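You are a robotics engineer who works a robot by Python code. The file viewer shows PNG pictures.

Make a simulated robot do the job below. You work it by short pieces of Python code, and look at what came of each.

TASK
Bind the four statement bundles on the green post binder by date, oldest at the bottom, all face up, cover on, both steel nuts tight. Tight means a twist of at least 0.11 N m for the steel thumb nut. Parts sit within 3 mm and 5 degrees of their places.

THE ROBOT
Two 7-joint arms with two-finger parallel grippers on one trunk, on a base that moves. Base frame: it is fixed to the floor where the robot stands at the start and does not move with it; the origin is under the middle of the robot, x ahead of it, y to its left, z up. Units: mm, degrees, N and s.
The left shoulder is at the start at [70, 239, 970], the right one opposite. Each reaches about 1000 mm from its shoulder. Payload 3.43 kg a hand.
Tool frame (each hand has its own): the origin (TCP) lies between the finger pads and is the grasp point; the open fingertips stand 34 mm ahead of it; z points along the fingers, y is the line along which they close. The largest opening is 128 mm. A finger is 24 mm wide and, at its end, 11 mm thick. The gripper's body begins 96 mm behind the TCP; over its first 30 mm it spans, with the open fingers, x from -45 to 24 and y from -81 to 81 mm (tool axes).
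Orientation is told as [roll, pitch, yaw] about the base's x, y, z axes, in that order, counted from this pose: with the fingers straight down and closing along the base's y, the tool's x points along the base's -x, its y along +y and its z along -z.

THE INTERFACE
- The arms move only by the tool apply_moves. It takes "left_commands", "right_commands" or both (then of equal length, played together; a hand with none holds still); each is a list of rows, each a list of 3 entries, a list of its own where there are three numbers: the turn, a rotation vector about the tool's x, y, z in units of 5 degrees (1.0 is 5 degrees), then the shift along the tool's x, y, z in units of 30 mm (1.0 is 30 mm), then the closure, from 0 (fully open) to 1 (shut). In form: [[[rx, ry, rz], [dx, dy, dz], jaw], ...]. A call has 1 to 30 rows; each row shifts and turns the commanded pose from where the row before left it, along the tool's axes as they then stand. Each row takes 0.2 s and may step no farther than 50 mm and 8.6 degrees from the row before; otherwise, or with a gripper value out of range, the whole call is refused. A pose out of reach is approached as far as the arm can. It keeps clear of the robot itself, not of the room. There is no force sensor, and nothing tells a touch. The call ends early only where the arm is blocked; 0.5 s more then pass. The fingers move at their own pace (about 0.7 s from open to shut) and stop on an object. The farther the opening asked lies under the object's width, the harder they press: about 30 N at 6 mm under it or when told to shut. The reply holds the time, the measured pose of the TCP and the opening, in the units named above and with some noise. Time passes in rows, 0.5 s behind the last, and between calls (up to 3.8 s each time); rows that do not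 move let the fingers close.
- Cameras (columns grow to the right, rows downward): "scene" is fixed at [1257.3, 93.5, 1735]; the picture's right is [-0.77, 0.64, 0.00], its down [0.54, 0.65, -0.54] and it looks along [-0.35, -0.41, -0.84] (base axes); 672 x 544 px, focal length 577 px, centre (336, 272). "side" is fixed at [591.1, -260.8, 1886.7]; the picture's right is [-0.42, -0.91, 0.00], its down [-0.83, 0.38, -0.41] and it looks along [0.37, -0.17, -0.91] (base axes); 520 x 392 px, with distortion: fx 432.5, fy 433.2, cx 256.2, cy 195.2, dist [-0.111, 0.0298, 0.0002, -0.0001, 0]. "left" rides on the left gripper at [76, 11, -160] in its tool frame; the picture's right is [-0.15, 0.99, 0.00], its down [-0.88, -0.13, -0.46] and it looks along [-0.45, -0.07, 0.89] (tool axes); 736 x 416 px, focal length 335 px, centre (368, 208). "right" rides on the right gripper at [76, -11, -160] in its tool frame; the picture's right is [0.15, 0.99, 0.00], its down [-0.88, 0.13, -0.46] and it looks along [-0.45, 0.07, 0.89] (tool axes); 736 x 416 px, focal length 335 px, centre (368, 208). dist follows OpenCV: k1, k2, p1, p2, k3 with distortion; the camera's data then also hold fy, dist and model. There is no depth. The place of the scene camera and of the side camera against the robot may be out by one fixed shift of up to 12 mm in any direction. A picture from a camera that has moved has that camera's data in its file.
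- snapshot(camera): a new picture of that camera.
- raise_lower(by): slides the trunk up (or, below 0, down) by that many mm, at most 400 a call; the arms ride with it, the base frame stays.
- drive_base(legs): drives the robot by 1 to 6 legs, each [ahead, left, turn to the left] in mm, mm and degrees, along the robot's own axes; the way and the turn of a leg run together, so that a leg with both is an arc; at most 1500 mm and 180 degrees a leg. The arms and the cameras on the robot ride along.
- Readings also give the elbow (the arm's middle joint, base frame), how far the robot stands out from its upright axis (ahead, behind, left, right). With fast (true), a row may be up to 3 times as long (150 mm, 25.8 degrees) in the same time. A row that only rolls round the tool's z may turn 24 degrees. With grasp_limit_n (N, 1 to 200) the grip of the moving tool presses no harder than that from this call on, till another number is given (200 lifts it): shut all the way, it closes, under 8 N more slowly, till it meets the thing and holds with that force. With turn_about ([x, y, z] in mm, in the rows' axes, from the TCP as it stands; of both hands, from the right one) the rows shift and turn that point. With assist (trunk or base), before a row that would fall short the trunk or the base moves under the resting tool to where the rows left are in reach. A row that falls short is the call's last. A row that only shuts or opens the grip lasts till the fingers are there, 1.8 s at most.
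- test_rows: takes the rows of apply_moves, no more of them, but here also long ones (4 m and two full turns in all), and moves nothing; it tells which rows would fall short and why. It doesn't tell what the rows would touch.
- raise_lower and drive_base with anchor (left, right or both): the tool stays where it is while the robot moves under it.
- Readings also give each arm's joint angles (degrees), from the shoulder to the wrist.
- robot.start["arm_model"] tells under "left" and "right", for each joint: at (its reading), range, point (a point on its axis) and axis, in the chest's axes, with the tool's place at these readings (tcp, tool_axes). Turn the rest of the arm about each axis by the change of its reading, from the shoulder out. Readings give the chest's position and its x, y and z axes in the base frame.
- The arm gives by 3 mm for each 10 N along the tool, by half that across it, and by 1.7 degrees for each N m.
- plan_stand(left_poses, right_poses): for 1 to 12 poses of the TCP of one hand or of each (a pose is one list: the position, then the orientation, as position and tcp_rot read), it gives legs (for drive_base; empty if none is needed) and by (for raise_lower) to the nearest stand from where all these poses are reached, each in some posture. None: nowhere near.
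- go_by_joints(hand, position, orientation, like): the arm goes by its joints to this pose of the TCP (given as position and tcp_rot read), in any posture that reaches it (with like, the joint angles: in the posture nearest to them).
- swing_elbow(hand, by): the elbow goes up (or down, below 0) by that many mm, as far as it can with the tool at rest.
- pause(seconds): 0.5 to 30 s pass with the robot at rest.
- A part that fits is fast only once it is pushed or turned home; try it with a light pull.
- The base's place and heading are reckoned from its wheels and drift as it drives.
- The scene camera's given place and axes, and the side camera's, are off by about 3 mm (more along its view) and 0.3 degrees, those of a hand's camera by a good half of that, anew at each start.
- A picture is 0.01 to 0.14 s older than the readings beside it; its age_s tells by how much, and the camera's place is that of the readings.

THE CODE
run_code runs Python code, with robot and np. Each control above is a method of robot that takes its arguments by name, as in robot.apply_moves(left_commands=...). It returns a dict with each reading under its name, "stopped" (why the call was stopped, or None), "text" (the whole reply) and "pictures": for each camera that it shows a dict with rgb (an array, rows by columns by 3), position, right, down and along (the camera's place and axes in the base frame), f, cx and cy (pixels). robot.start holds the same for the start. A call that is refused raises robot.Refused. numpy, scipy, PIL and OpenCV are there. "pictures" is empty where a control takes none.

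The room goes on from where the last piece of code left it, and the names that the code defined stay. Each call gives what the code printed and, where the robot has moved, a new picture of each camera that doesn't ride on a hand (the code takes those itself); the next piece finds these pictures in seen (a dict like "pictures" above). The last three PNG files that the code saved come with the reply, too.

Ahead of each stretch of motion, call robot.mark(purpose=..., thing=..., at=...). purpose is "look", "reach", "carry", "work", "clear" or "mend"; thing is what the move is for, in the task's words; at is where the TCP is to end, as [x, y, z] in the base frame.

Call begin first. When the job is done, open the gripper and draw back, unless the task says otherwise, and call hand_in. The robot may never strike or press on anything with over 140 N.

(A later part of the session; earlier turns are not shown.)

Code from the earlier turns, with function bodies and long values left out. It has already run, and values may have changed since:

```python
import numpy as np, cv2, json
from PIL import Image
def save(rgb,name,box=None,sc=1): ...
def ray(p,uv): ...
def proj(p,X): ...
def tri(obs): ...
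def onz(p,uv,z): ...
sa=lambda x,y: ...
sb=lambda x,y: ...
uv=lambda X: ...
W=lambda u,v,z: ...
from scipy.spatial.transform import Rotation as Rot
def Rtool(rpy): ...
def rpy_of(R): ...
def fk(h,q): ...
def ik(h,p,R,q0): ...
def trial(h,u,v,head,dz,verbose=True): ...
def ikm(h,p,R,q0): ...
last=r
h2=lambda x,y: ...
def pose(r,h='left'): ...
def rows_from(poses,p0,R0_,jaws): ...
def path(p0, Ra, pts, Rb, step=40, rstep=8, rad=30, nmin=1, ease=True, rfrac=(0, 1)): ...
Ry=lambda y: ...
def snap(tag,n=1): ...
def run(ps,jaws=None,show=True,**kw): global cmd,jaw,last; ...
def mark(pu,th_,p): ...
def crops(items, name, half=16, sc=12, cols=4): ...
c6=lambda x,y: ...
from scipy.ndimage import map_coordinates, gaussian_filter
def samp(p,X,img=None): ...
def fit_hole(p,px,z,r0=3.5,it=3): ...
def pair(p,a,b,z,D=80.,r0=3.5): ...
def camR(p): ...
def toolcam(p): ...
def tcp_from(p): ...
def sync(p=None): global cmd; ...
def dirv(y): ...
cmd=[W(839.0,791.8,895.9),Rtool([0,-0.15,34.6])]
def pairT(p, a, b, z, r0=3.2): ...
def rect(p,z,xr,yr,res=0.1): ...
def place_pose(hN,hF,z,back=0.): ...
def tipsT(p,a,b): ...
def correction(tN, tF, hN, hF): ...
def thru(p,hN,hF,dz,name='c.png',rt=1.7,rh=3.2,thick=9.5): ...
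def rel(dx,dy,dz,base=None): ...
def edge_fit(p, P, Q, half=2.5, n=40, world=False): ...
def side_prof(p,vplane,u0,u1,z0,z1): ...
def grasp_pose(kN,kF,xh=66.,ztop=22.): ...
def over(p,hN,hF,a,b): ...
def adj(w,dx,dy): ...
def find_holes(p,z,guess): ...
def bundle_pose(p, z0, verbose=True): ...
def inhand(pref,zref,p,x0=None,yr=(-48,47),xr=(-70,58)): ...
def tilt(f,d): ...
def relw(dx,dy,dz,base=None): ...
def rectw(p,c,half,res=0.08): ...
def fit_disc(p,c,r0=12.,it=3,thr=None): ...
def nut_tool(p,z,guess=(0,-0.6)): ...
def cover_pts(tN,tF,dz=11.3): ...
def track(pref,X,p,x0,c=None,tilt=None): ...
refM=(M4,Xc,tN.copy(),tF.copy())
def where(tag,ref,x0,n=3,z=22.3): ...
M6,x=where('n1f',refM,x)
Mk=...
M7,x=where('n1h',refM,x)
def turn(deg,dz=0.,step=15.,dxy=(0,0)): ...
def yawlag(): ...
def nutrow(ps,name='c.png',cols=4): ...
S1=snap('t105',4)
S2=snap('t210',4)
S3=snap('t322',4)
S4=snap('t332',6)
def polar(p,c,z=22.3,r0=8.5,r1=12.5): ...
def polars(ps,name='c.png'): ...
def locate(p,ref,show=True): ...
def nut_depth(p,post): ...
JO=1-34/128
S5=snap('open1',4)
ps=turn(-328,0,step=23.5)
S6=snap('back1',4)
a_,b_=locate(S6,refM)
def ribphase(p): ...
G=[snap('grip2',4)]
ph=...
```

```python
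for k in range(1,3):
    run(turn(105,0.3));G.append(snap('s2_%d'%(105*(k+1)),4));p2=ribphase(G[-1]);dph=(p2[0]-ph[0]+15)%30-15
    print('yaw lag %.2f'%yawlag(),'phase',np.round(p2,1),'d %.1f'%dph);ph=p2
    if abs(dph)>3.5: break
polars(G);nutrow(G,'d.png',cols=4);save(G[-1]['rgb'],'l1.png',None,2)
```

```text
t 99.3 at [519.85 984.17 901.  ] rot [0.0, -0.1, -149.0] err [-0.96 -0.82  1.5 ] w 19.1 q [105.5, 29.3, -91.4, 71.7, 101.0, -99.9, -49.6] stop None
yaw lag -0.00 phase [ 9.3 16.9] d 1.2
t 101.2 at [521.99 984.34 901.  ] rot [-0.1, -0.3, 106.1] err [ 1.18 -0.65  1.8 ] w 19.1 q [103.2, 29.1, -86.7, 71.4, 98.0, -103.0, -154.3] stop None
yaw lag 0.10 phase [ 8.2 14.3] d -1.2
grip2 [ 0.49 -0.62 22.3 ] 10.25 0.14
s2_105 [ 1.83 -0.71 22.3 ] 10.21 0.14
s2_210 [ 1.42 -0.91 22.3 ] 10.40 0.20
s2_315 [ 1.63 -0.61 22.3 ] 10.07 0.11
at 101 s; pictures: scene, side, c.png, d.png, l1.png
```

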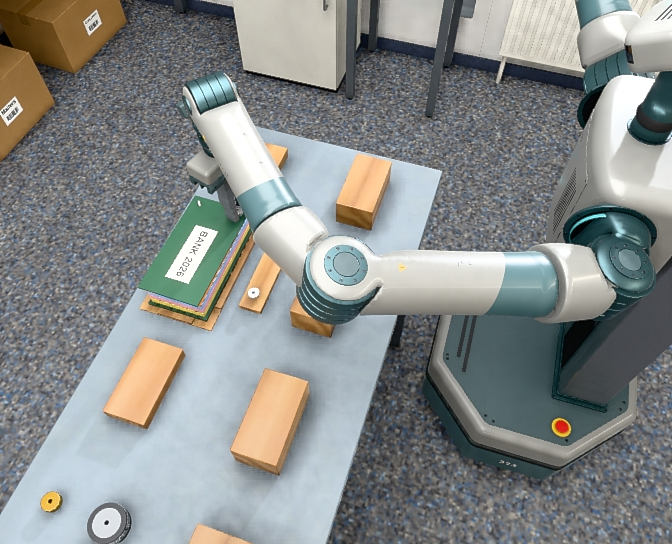

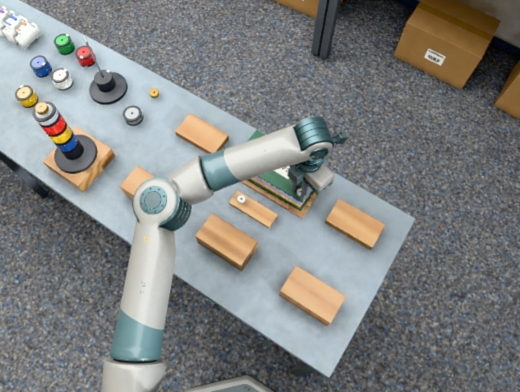

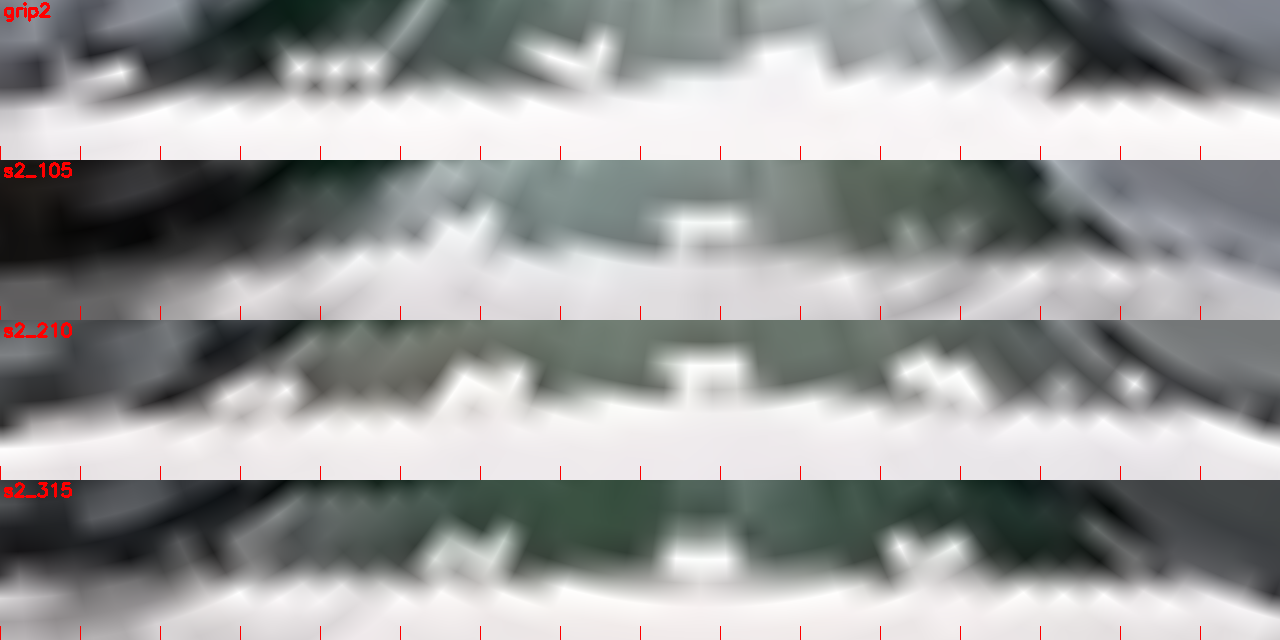

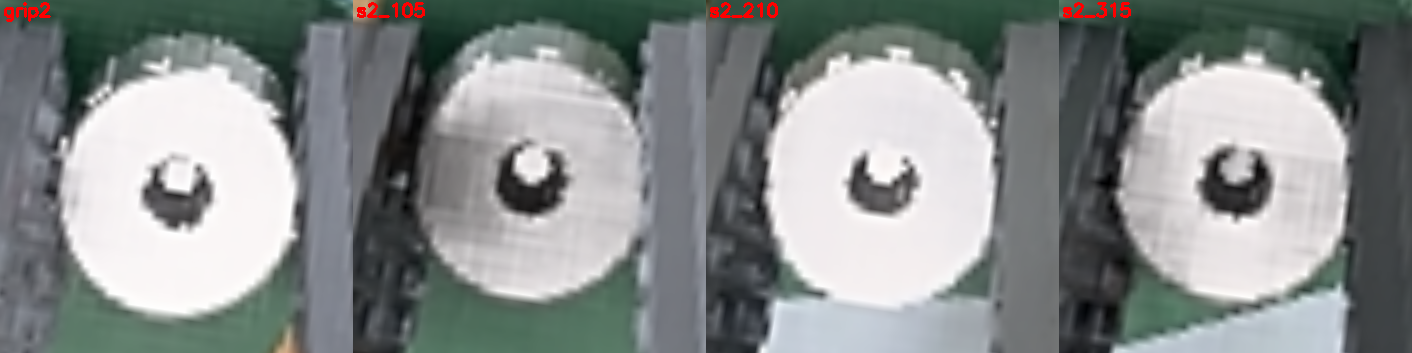

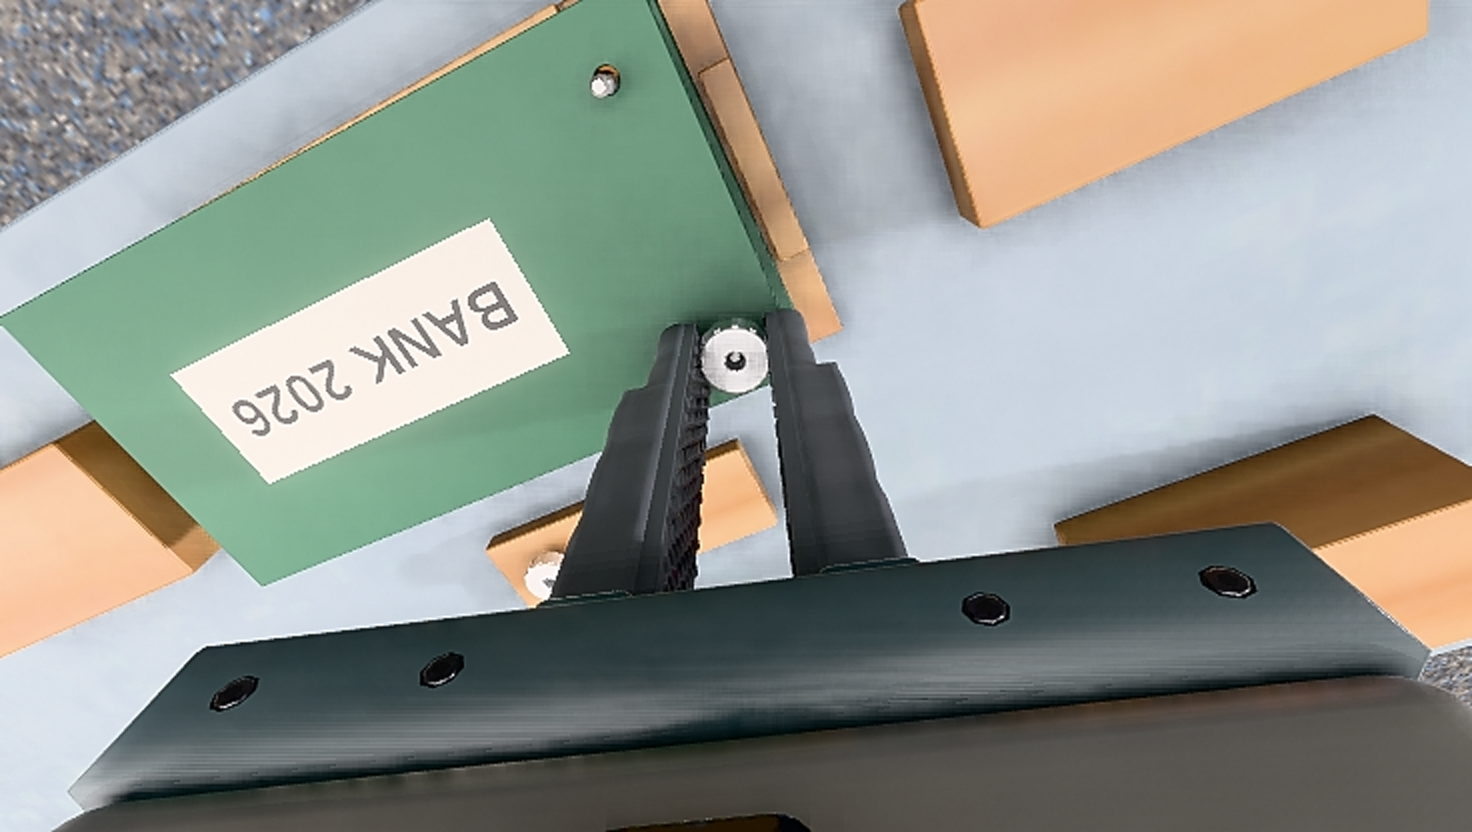

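```python
for p in (M7,S6,G[0],S3,S4,G[3]):
    a_,b_=locate(p,refM);nut_depth(p,a_)
def zoom(ps,name='c.png'):
    tiles=[]
    for p in ps:
        c,r,e,n=fit_disc(toolcam(p),[0.5,-0.7,22.3],10.3)
        im=rect(p,22.3,(c[0]-5,c[0]+5),(c[1]-5,c[1]+5),0.03)[:332,:332].copy();cv2.putText(im,p['tag'],(3,16),0,0.6,(255,0,0),2)
        for k in range(-3,4): im[int(166.7+k*33.3),:12 if k else 332]=(255,0,0)
        tiles.append(im)
    while len(tiles)%4: tiles.append(np.zeros_like(tiles[0]))
    Image.fromarray(np.vstack([np.hstack(tiles[i:i+4]) for i in range(0,len(tiles),4)])).save(name)
zoom([M7,S1,S2,S3,G[0],G[1],G[2],G[3],Mk,S4,S5,S6])
```

```text
n1h rot [ 0.08 -0.18  0.13] post [ 0.63 -0.74 25.68] other [ 43.63 -68.2   25.72]
   nut top if on the post axis [ 0.63 -0.69 21.87] tip below top 3.82
back1 rot [-0.23 -0.28 -3.88] post [ 0.33 -1.32 26.88] other [ 38.51 -71.62  27.35]
   nut top if on the post axis [ 0.33 -1.09 23.46] tip below top 3.42
grip2 rot [-0.02 -0.37 -3.71] post [ 0.39 -0.75 25.8 ] other [ 38.78 -70.94  26.08]
   nut top if on the post axis [ 0.39 -0.63 22.55] tip below top 3.25
t322 rot [ 0.25  0.41 38.4 ] post [-0.32 -0.7  24.34] other [ 75.22 -27.03  23.69]
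   nut top if on the post axis [-0.32 -0.66 21.64] tip below top 2.70
t332 rot [ 0.54  0.46 28.55] post [-0.53 -0.85 25.11] other [ 69.4  -39.7   24.14]
   nut top if on the post axis [-0.53 -0.69 22.13] tip below top 2.98
s2_315 rot [ 0.32  0.33 41.34] post [ 1.19 -0.8  25.2 ] other [ 77.99 -23.21  24.59]
   nut top if on the post axis [ 1.19 -0.68 23.36] tip below top 1.84
at 101 s; pictures: c.png
```

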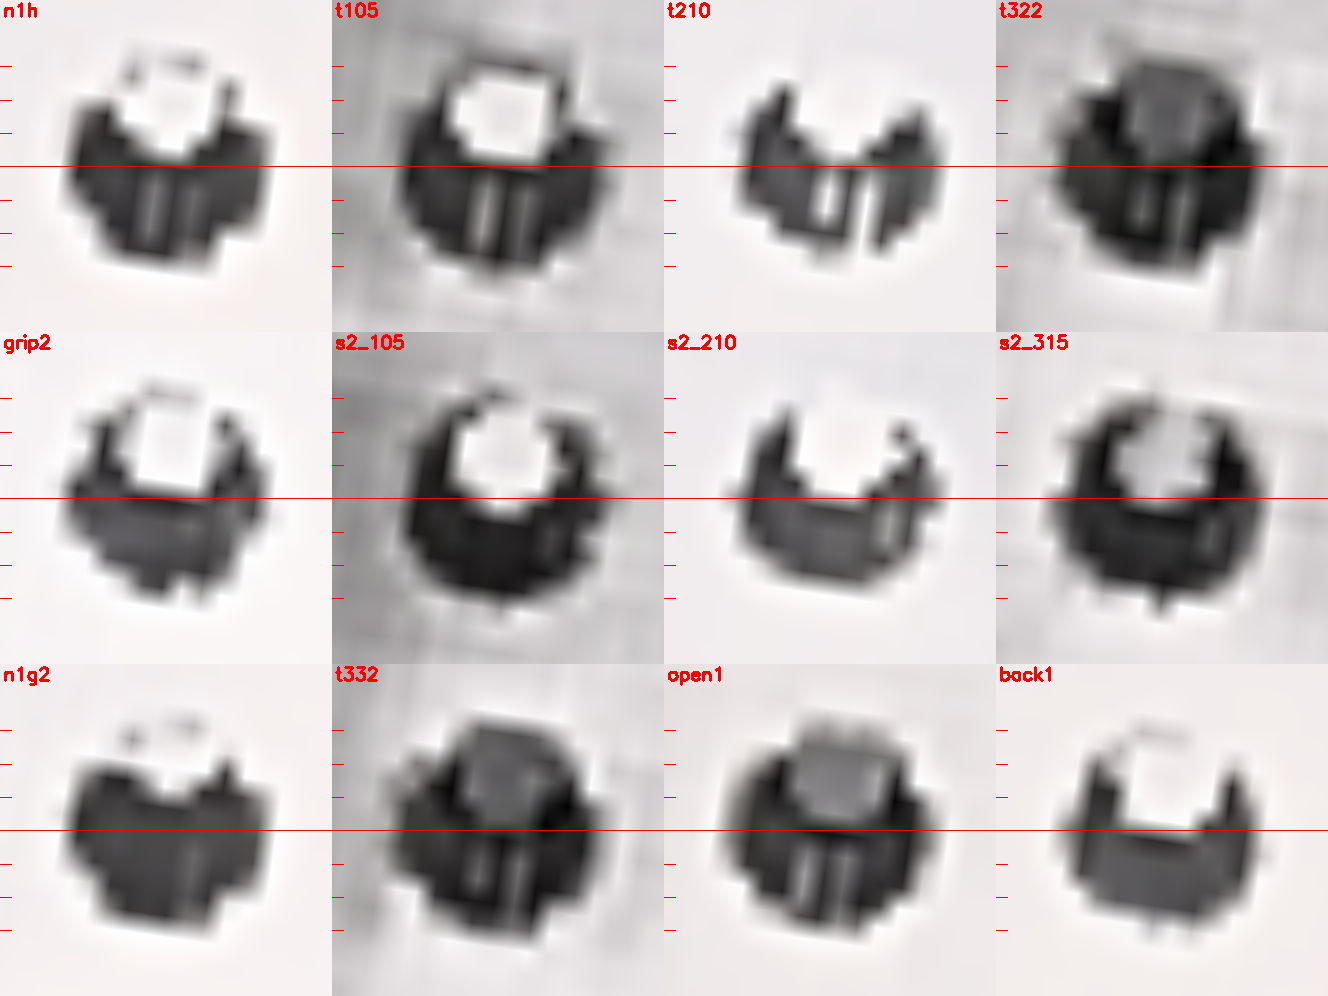

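```python
def regrip(back=315,up=1.0):
    run([rel(0,0,-up)],[JO])
    run(turn(-back,0,step=23))
    p=snap('back',3);a_,b_=locate(p,refM);X=nut_depth(p,a_)
    return p,X
p,X=regrip(315,1.0)
dx,dy=np.clip(X[0]-0.45,-1,1),np.clip(X[1]+0.65,-1,1)
run([rel(dx,dy,0.5),rel(dx,dy,0.5)],[0.78,1.0])
G=[snap('grip3',4)];ph=ribphase(G[0]);print(ph)
for k in range(3):
    run(turn(105,0.25));G.append(snap('s3_%d'%(105*(k+1)),4));p2=ribphase(G[-1]);dph=(p2[0]-ph[0]+15)%30-15
    print('yaw lag %.2f'%yawlag(),'phase',np.round(p2,1),'d %.1f'%dph);ph=p2
    if abs(dph)>3.5 or last['left_width']>19.5 or yawlag()>0.35: break
polars(G);nutrow(G,'d.png',cols=4);zoom(G,'e.png')
```

```text
t 102.0 at [522.19 985.89 901.  ] rot [-0.4, 0.1, 106.0] err [1.39 0.9  0.8 ] w 33.7 q [103.3, 29.1, -86.7, 71.7, 97.6, -102.8, -154.2] stop None
t 105.3 at [522.33 984.91 901.2 ] rot [0.0, 0.0, 61.1] err [ 1.53 -0.08  1.  ] w 33.7 q [113.7, 28.2, -106.8, 71.8, 111.1, -91.6, 158.0] stop None
back rot [ 0.05 -0.58 -4.17] post [ 0.55 -2.25 26.79] other [ 38.38 -72.74  27.13]
   nut top if on the post axis [ 0.55 -1.89 23.87] tip below top 2.92
t 106.6 at [522.56 983.99 902.6 ] rot [0.0, -0.1, 61.1] err [ 1.37 -1.92  2.9 ] w 19.3 q [113.6, 28.1, -106.7, 71.4, 111.0, -91.8, 157.8] stop None
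(np.float64(24.459222895319645), np.float64(12.862455213082548))
t 108.6 at [521.18 985.25 902.1 ] rot [0.0, -0.2, -43.8] err [-0.02 -0.67  2.65] w 19.3 q [109.2, 29.0, -97.9, 71.5, 105.1, -96.5, 54.6] stop None
yaw lag 0.20 phase [22.3  9.4] d -2.2
t 110.5 at [521.5  986.04 902.  ] rot [-0.1, 0.0, -149.1] err [0.31 0.13 2.8 ] w 19.3 q [105.6, 29.2, -90.9, 71.2, 100.9, -100.4, -50.1] stop None
yaw lag -0.10 phase [24.1 13.8] d 1.8
t 112.4 at [522.05 984.62 902.  ] rot [-0.1, -0.1, 106.0] err [ 0.86 -1.3   3.05] w 19.3 q [102.5, 29.1, -85.5, 71.5, 97.0, -103.4, -154.2] stop None
yaw lag 0.00 phase [22.7 17.6] d -1.4
grip3 [ 1.51 -0.52 22.3 ] 10.12 0.18
s3_105 [ 1.66 -0.61 22.3 ] 10.10 0.15
s3_210 [ 1.34 -0.73 22.3 ] 10.35 0.24
s3_315 [ 1.49 -0.51 22.3 ] 9.99 0.10
at 112 s; pictures: scene, side, c.png, d.png, e.png
```

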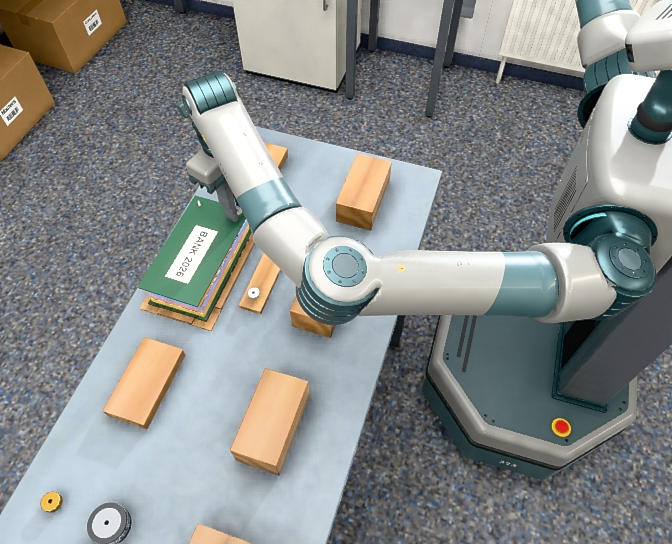

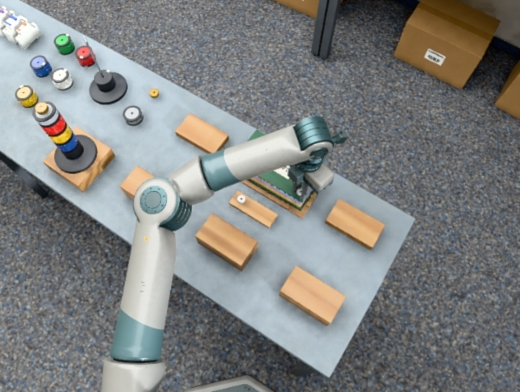

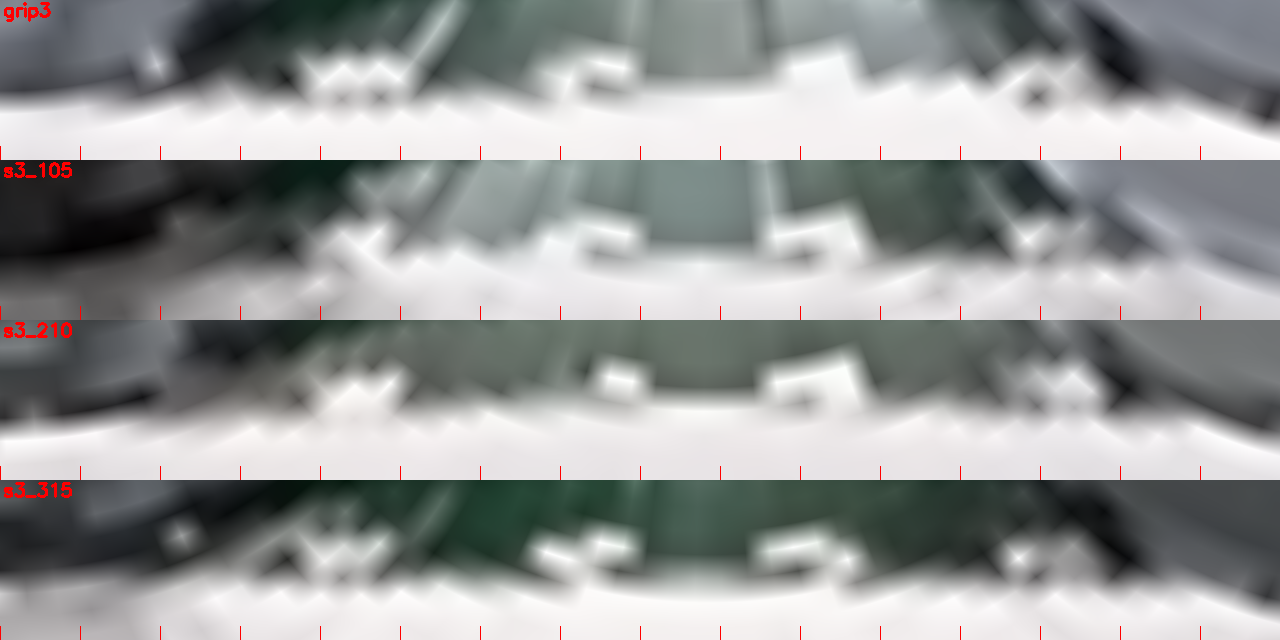

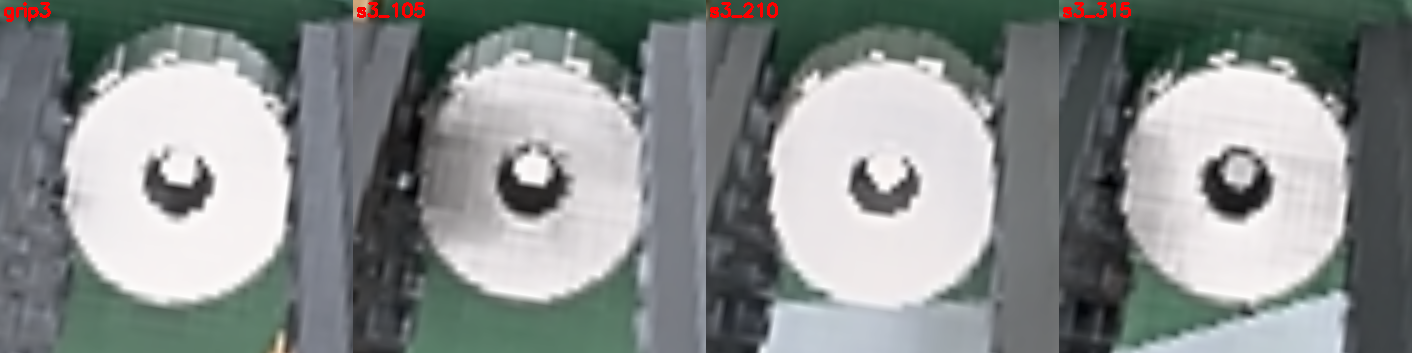

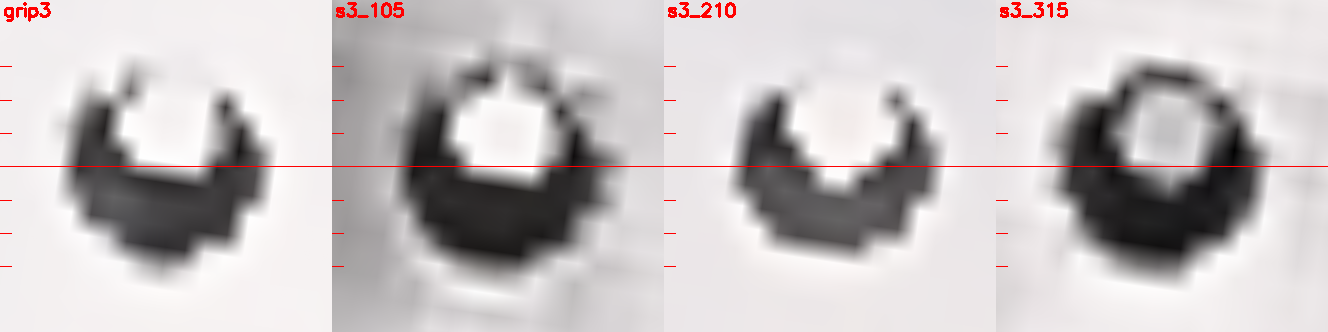

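```python
for p in (G[0],G[3]):
    a_,b_=locate(p,refM);nut_depth(p,a_)
p,X=regrip(315,0.8)
dx,dy=np.clip(X[0]-0.45,-.7,.7)*.6,np.clip(X[1]+0.65,-1,1)*.6
run([rel(dx,dy,0.5),rel(dx,dy,0.5)],[0.78,1.0])
G=[snap('grip4',4)];ph=ribphase(G[0]);print(ph)
for k in range(3):
    run(turn(105,0.25));G.append(snap('s4_%d'%(105*(k+1)),4));p2=ribphase(G[-1]);dph=(p2[0]-ph[0]+15)%30-15
    print('yaw lag %.2f'%yawlag(),'phase',np.round(p2,1),'d %.1f'%dph);ph=p2
    if abs(dph)>3.5 or last['left_width']>19.6 or yawlag()>0.35: break
polars(G);nutrow(G,'d.png',cols=4);zoom(G,'e.png')
```

```text
grip3 rot [ 0.08 -0.24 -3.92] post [ 0.64 -0.76 26.92] other [ 38.78 -71.09  27.  ]
   nut top if on the post axis [ 0.64 -0.65 24.45] tip below top 2.47
s3_315 rot [ 0.32  0.25 41.22] post [ 0.41 -0.79 26.13] other [ 77.16 -23.37  25.59]
   nut top if on the post axis [ 0.41 -0.68 24.96] tip below top 1.17
t 112.9 at [522.88 985.73 901.2 ] rot [-0.1, -0.2, 106.0] err [ 1.69 -0.18  1.45] w 34.0 q [102.5, 29.0, -85.5, 71.2, 97.0, -103.5, -154.5] stop None
t 116.3 at [522.11 985.84 902.5 ] rot [0.1, -0.1, 61.0] err [ 0.91 -0.08  2.75] w 34.0 q [113.5, 28.0, -106.8, 71.2, 111.1, -91.8, 157.7] stop None
back rot [ 0.13 -0.42 -4.18] post [-0.14 -1.08 27.23] other [ 37.67 -71.58  27.37]
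   nut top if on the post axis [-0.14 -0.82 25.03] tip below top 2.20
t 117.8 at [522.19 985.89 902.6 ] rot [0.1, -0.3, 61.0] err [0.64 0.05 3.35] w 19.1 q [113.5, 27.9, -106.8, 71.0, 111.0, -92.0, 157.7] stop None
(np.float64(8.422840147784578), np.float64(12.619459693555964))
t 119.7 at [522.52 985.74 902.4 ] rot [0.0, 0.0, -44.0] err [ 0.97 -0.09  3.4 ] w 19.1 q [108.5, 29.1, -97.2, 71.4, 104.7, -96.7, 54.2] stop None
yaw lag 0.00 phase [ 7.2 10.7] d -1.2
t 121.7 at [522.52 985.74 902.  ] rot [-0.1, -0.1, -149.0] err [ 0.97 -0.09  3.25] w 19.1 q [105.4, 29.2, -91.1, 71.4, 100.7, -100.1, -49.9] stop None
yaw lag -0.00 phase [ 8.2 16.8] d 1.0
t 123.7 at [522.68 985.49 901.2 ] rot [0.1, 0.0, 106.1] err [ 1.13 -0.35  2.7 ] w 19.1 q [102.6, 29.2, -85.3, 71.4, 97.1, -103.5, -154.3] stop None
yaw lag 0.10 phase [ 7.  16.7] d -1.2
grip4 [ 1.16 -0.38 22.3 ] 10.09 0.16
s4_105 [ 1.41 -0.57 22.3 ] 10.05 0.12
s4_210 [ 1.08 -0.73 22.3 ] 10.27 0.20
s4_315 [ 1.27 -0.47 22.3 ] 9.95 0.10
at 124 s; pictures: scene, side, c.png, d.png, e.png
```

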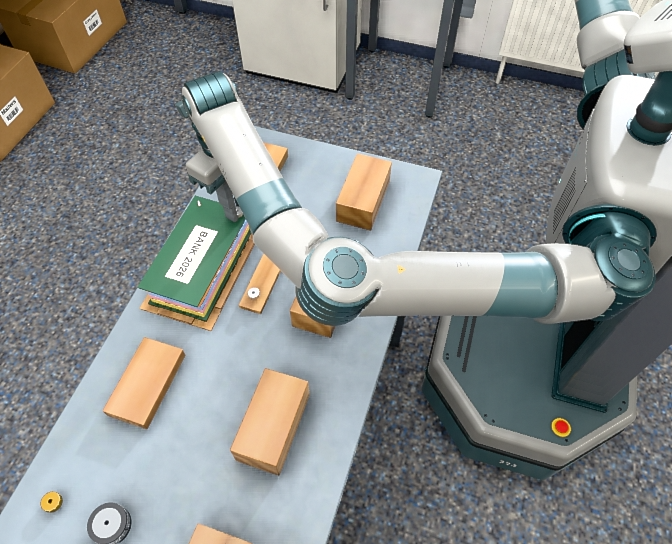

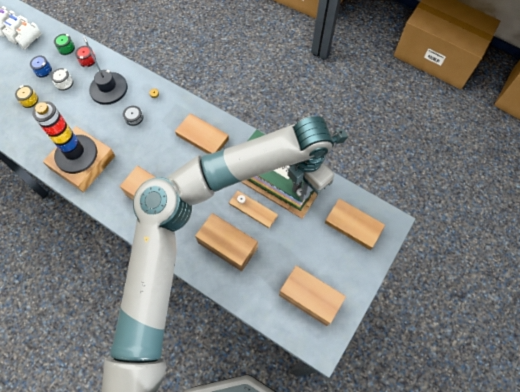

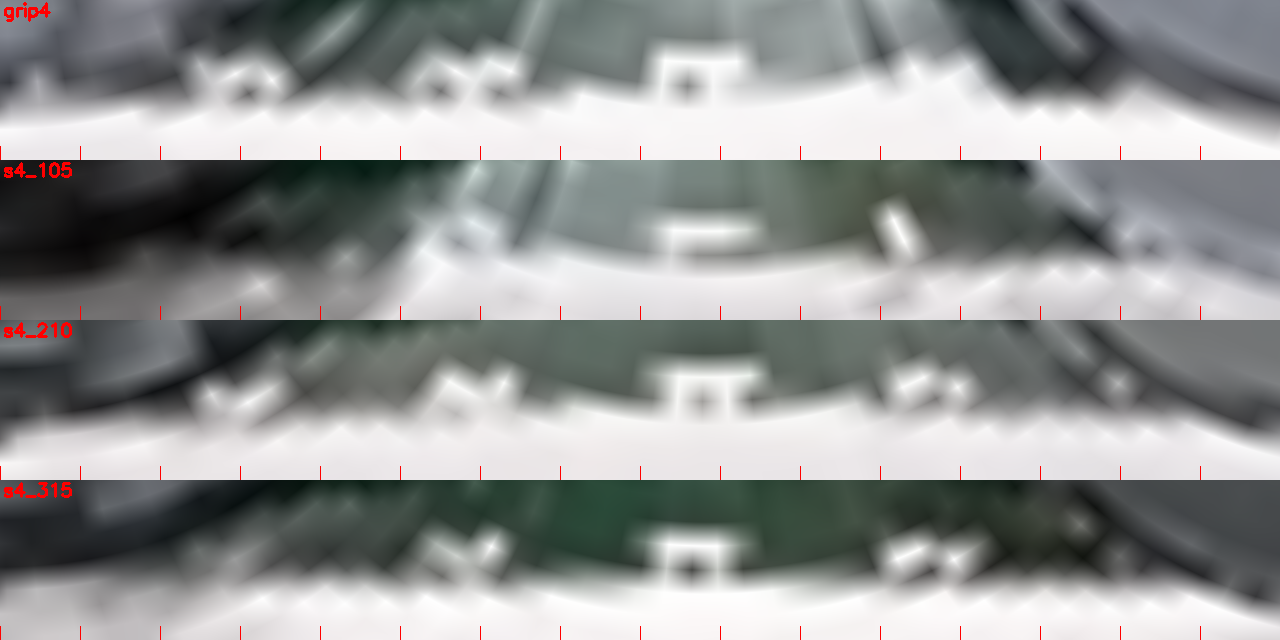

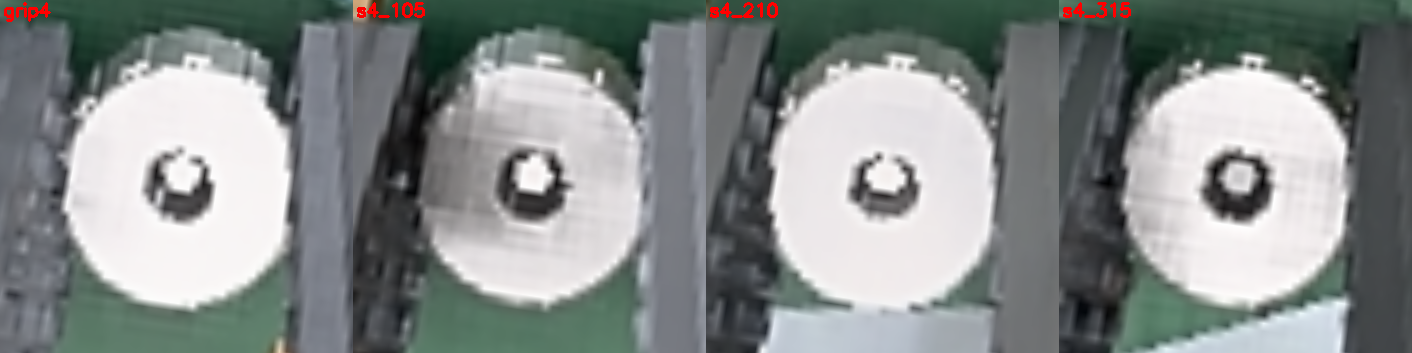

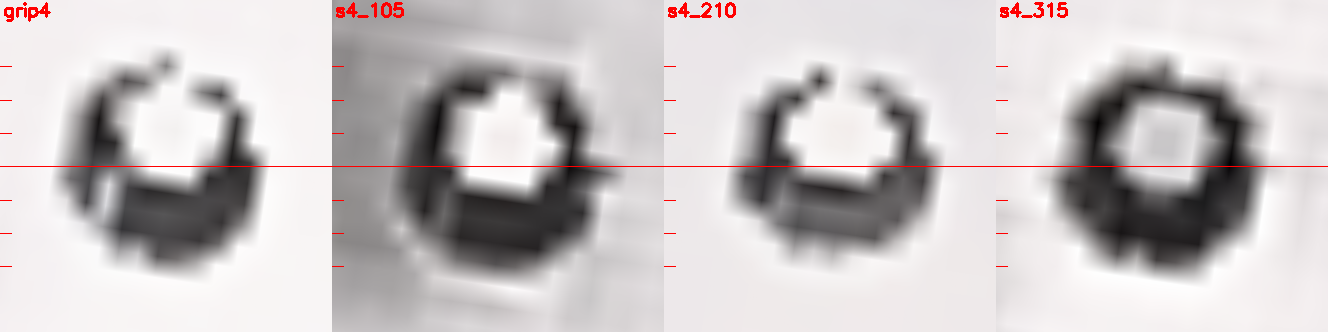

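```python
def stroke(name,stages=(105,105,105),dz=0.2):
    global G
    G=[snap(name,4)];ph=ribphase(G[0]);w0=last['left_width'];print('phase',np.round(ph,1));tot=0
    for a_ in stages:
        run(turn(a_,dz));tot+=a_;G.append(snap('%s_%d'%(name,tot),4));p2=ribphase(G[-1]);dph=(p2[0]-ph[0]+15)%30-15
        print('   yaw lag %.2f'%yawlag(),'phase',np.round(p2,1),'d %.1f'%dph);ph=p2
        if abs(dph)>3.5 or last['left_width']>w0+0.35 or yawlag()>0.35 or last['stopped']: return True
    return False
def close_on(X):
    dx,dy=np.clip(X[0]-0.45,-.7,.7)*.6,np.clip(X[1]+0.65,-1,1)*.6;dz=float(np.clip(X[2]-24,0,1.5))
    run([rel(dx,dy,dz),rel(dx,dy,dz)],[0.78,1.0])
a_,b_=locate(G[3],refM);nut_depth(G[3],a_)
p,X=regrip(315,0.3);close_on(X)
print(stroke('s5'))
polars(G);nutrow(G,'d.png',cols=4);zoom(G,'e.png')
```

```text
s4_315 rot [ 0.35  0.   41.21] post [-0.04 -0.75 25.94] other [ 76.7  -23.34  25.65]
   nut top if on the post axis [-0.04 -0.66 25.51] tip below top 0.43
t 124.3 at [523.44 984.67 901.7 ] rot [0.1, 0.0, 106.1] err [ 1.88 -1.17  2.9 ] w 33.9 q [102.6, 29.2, -85.3, 71.3, 97.1, -103.6, -154.4] stop None
t 127.7 at [521.89 986.17 903.6 ] rot [0.1, -0.2, 61.2] err [0.34 0.34 4.8 ] w 33.9 q [113.2, 27.9, -106.1, 71.0, 110.7, -92.4, 157.7] stop None
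back rot [ 0.29 -0.1  -4.05] post [-0.09 -0.65 27.83] other [ 37.89 -71.06  27.55]
   nut top if on the post axis [-0.09 -0.56 26.55] tip below top 1.29
t 129.0 at [522.85 985.6  900.8 ] rot [0.0, -0.1, 61.1] err [ 1.03 -0.04  3.5 ] w 19.0 q [113.0, 28.4, -106.0, 71.7, 110.4, -91.9, 158.1] stop None
phase [23.  13.7]
t 131.0 at [522.67 986.07 900.6 ] rot [0.0, -0.2, -43.8] err [0.85 0.44 3.5 ] w 19.0 q [108.6, 29.2, -97.2, 71.7, 104.6, -96.7, 54.7] stop None
   yaw lag 0.20 phase [21.3  5.2] d -1.7
t 133.1 at [522.8  985.68 900.7 ] rot [0.1, 0.1, -149.0] err [0.98 0.04 3.8 ] w 19.9 q [104.9, 29.3, -90.2, 71.7, 100.0, -100.6, -49.7] stop None
   yaw lag 0.00 phase [ 1.7 16.2] d 10.4
True
s5 [ 1.18 -0.5  22.3 ] 10.15 0.20
s5_105 [ 1.4  -0.62 22.3 ] 10.13 0.15
s5_210 [ 0.59 -0.72 22.3 ] 10.28 0.15
at 133 s; pictures: scene, side, c.png, d.png, e.png
```

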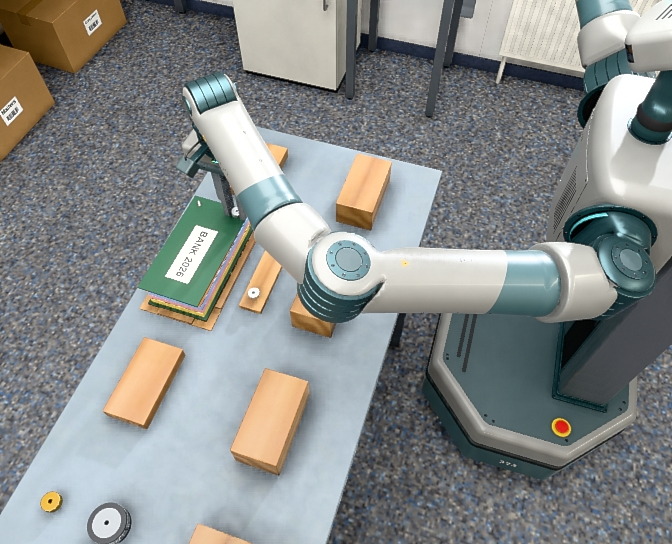

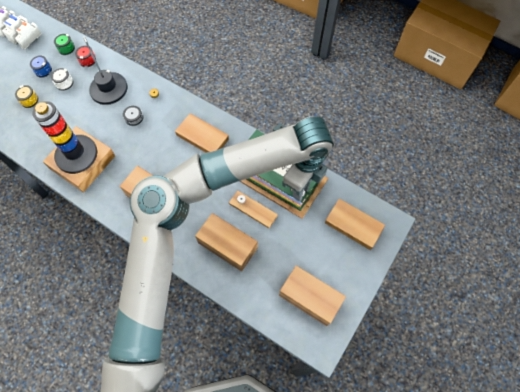

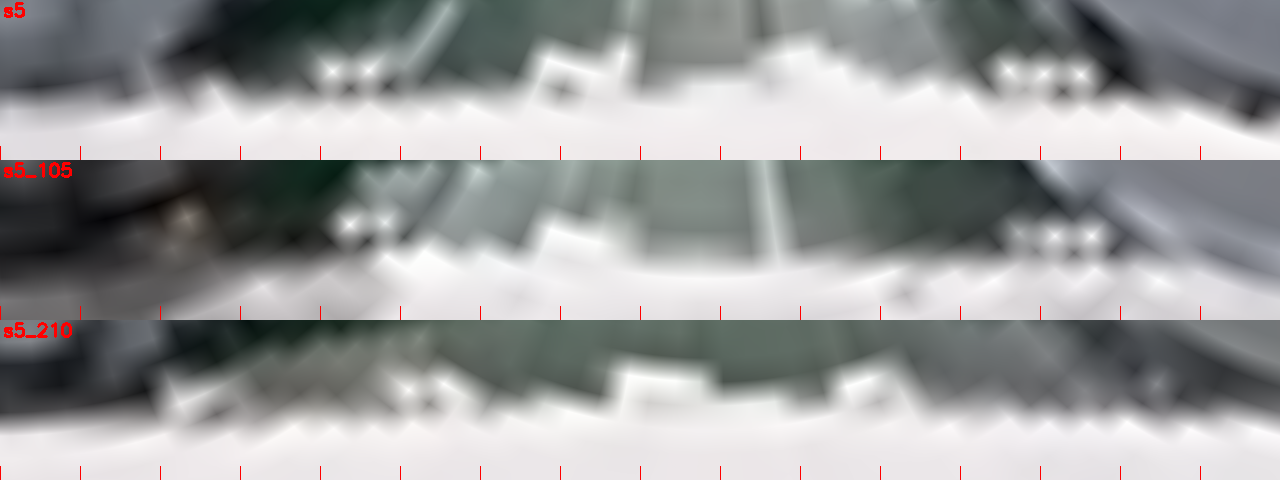

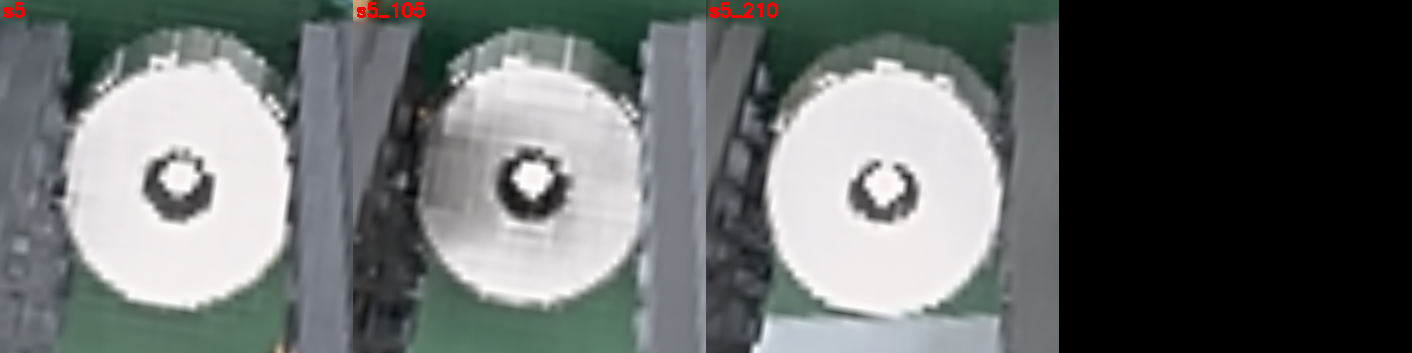

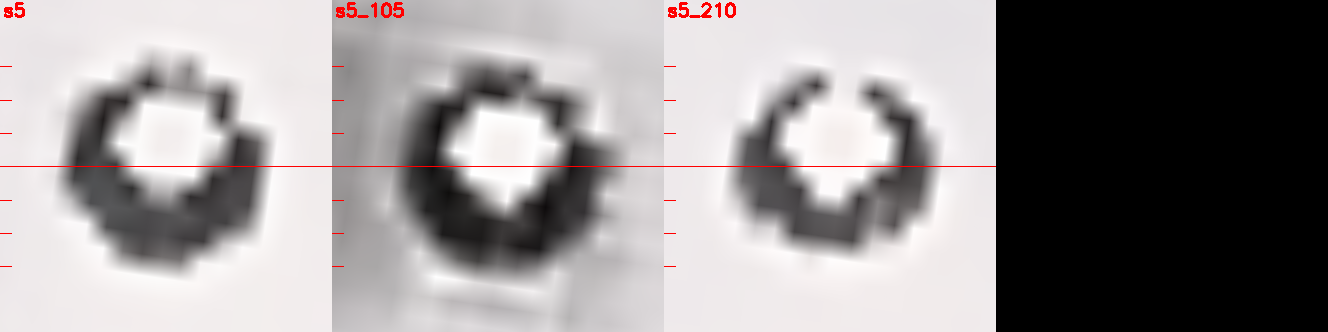

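```python
G=[G[-1]];print(np.round(ribphase(G[0]),1))
run(turn(18,0,step=6),grasp_limit_n=18);G.append(snap('snug18',4));print('yaw lag %.2f'%yawlag(),np.round(ribphase(G[-1]),1),rpy_of(tcp_from(G[-1])[1])[2]-rpy_of(cmd[1])[2])
polars(G);nutrow(G,'d.png',cols=2);save(G[-1]['rgb'],'l1.png',None,2)
```

```text
[ 1.7 16.2]
t 134.8 at [523.02 985.7  900.6 ] rot [0.0, 0.1, -166.9] err [1.2  0.07 3.7 ] w 19.0 q [104.8, 29.3, -89.8, 71.7, 99.7, -100.9, -67.5] stop None
yaw lag 0.10 [12.7 18. ] 0.18978641591610312
s5_210 [ 0.59 -0.72 22.3 ] 10.28 0.15
snug18 [ 0.23 -0.51 22.3 ] 10.33 0.24
at 135 s; pictures: scene, side, c.png, d.png, l1.png
```

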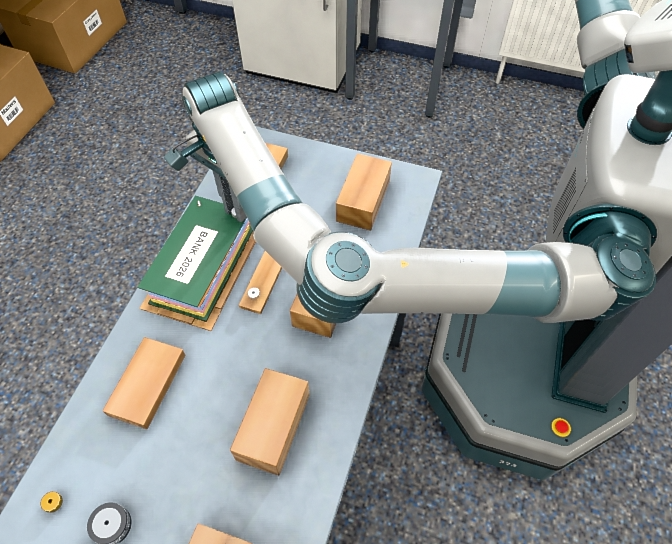

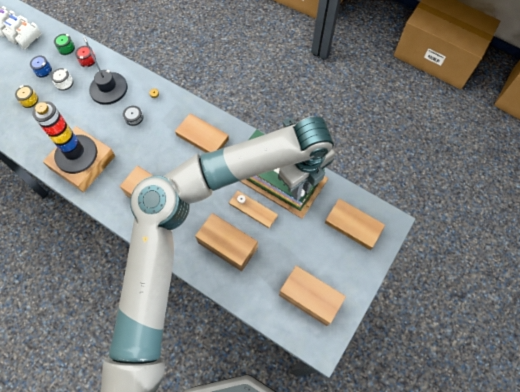

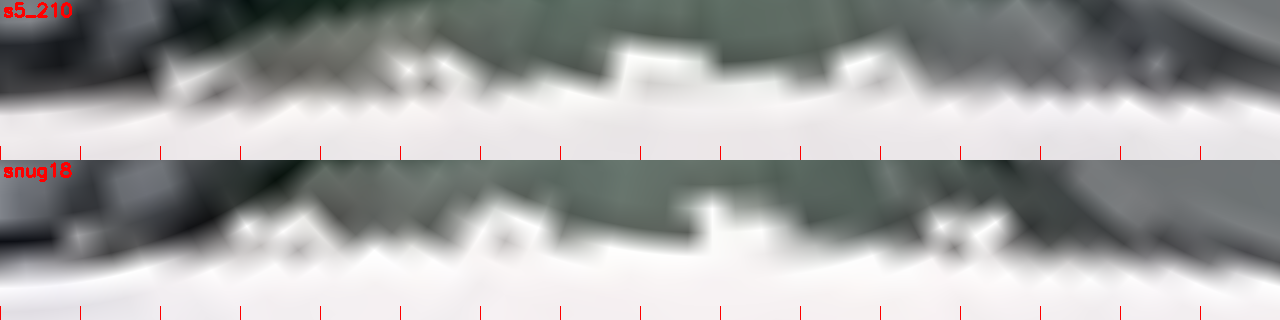

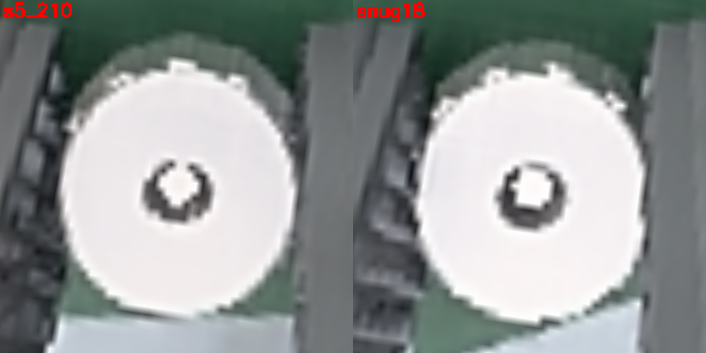

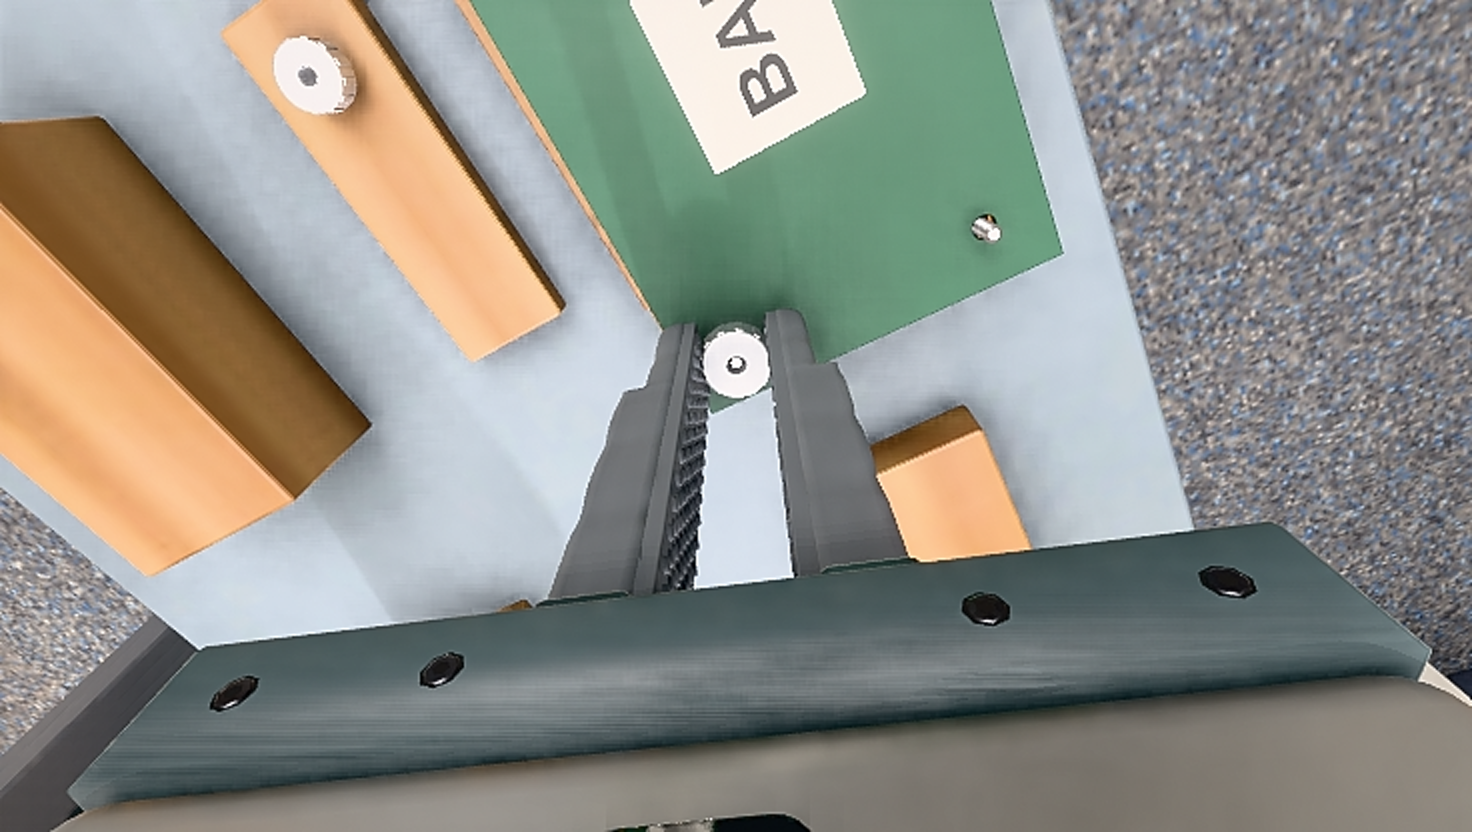

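```python
run(turn(16,0,step=8));G.append(snap('snug34',4));print('yaw lag %.2f'%yawlag(),np.round(ribphase(G[-1]),1),rpy_of(tcp_from(G[-1])[1])[2]-rpy_of(cmd[1])[2])
polars(G);nutrow(G,'d.png',cols=3)
```

```text
t 135.8 at [523.09 985.4  900.6 ] rot [0.0, 0.3, 177.6] err [ 1.28 -0.24  3.7 ] w 18.9 q [104.0, 29.4, -88.3, 71.9, 98.7, -101.7, -82.8] stop None
yaw lag 0.60 [ 4.  17.9] 0.5861536165890016
s5_210 [ 0.59 -0.72 22.3 ] 10.28 0.15
snug18 [ 0.23 -0.51 22.3 ] 10.33 0.24
snug34 [-0.05 -0.37 22.3 ] 10.28 0.20
at 136 s; pictures: scene, side, c.png, d.png
```

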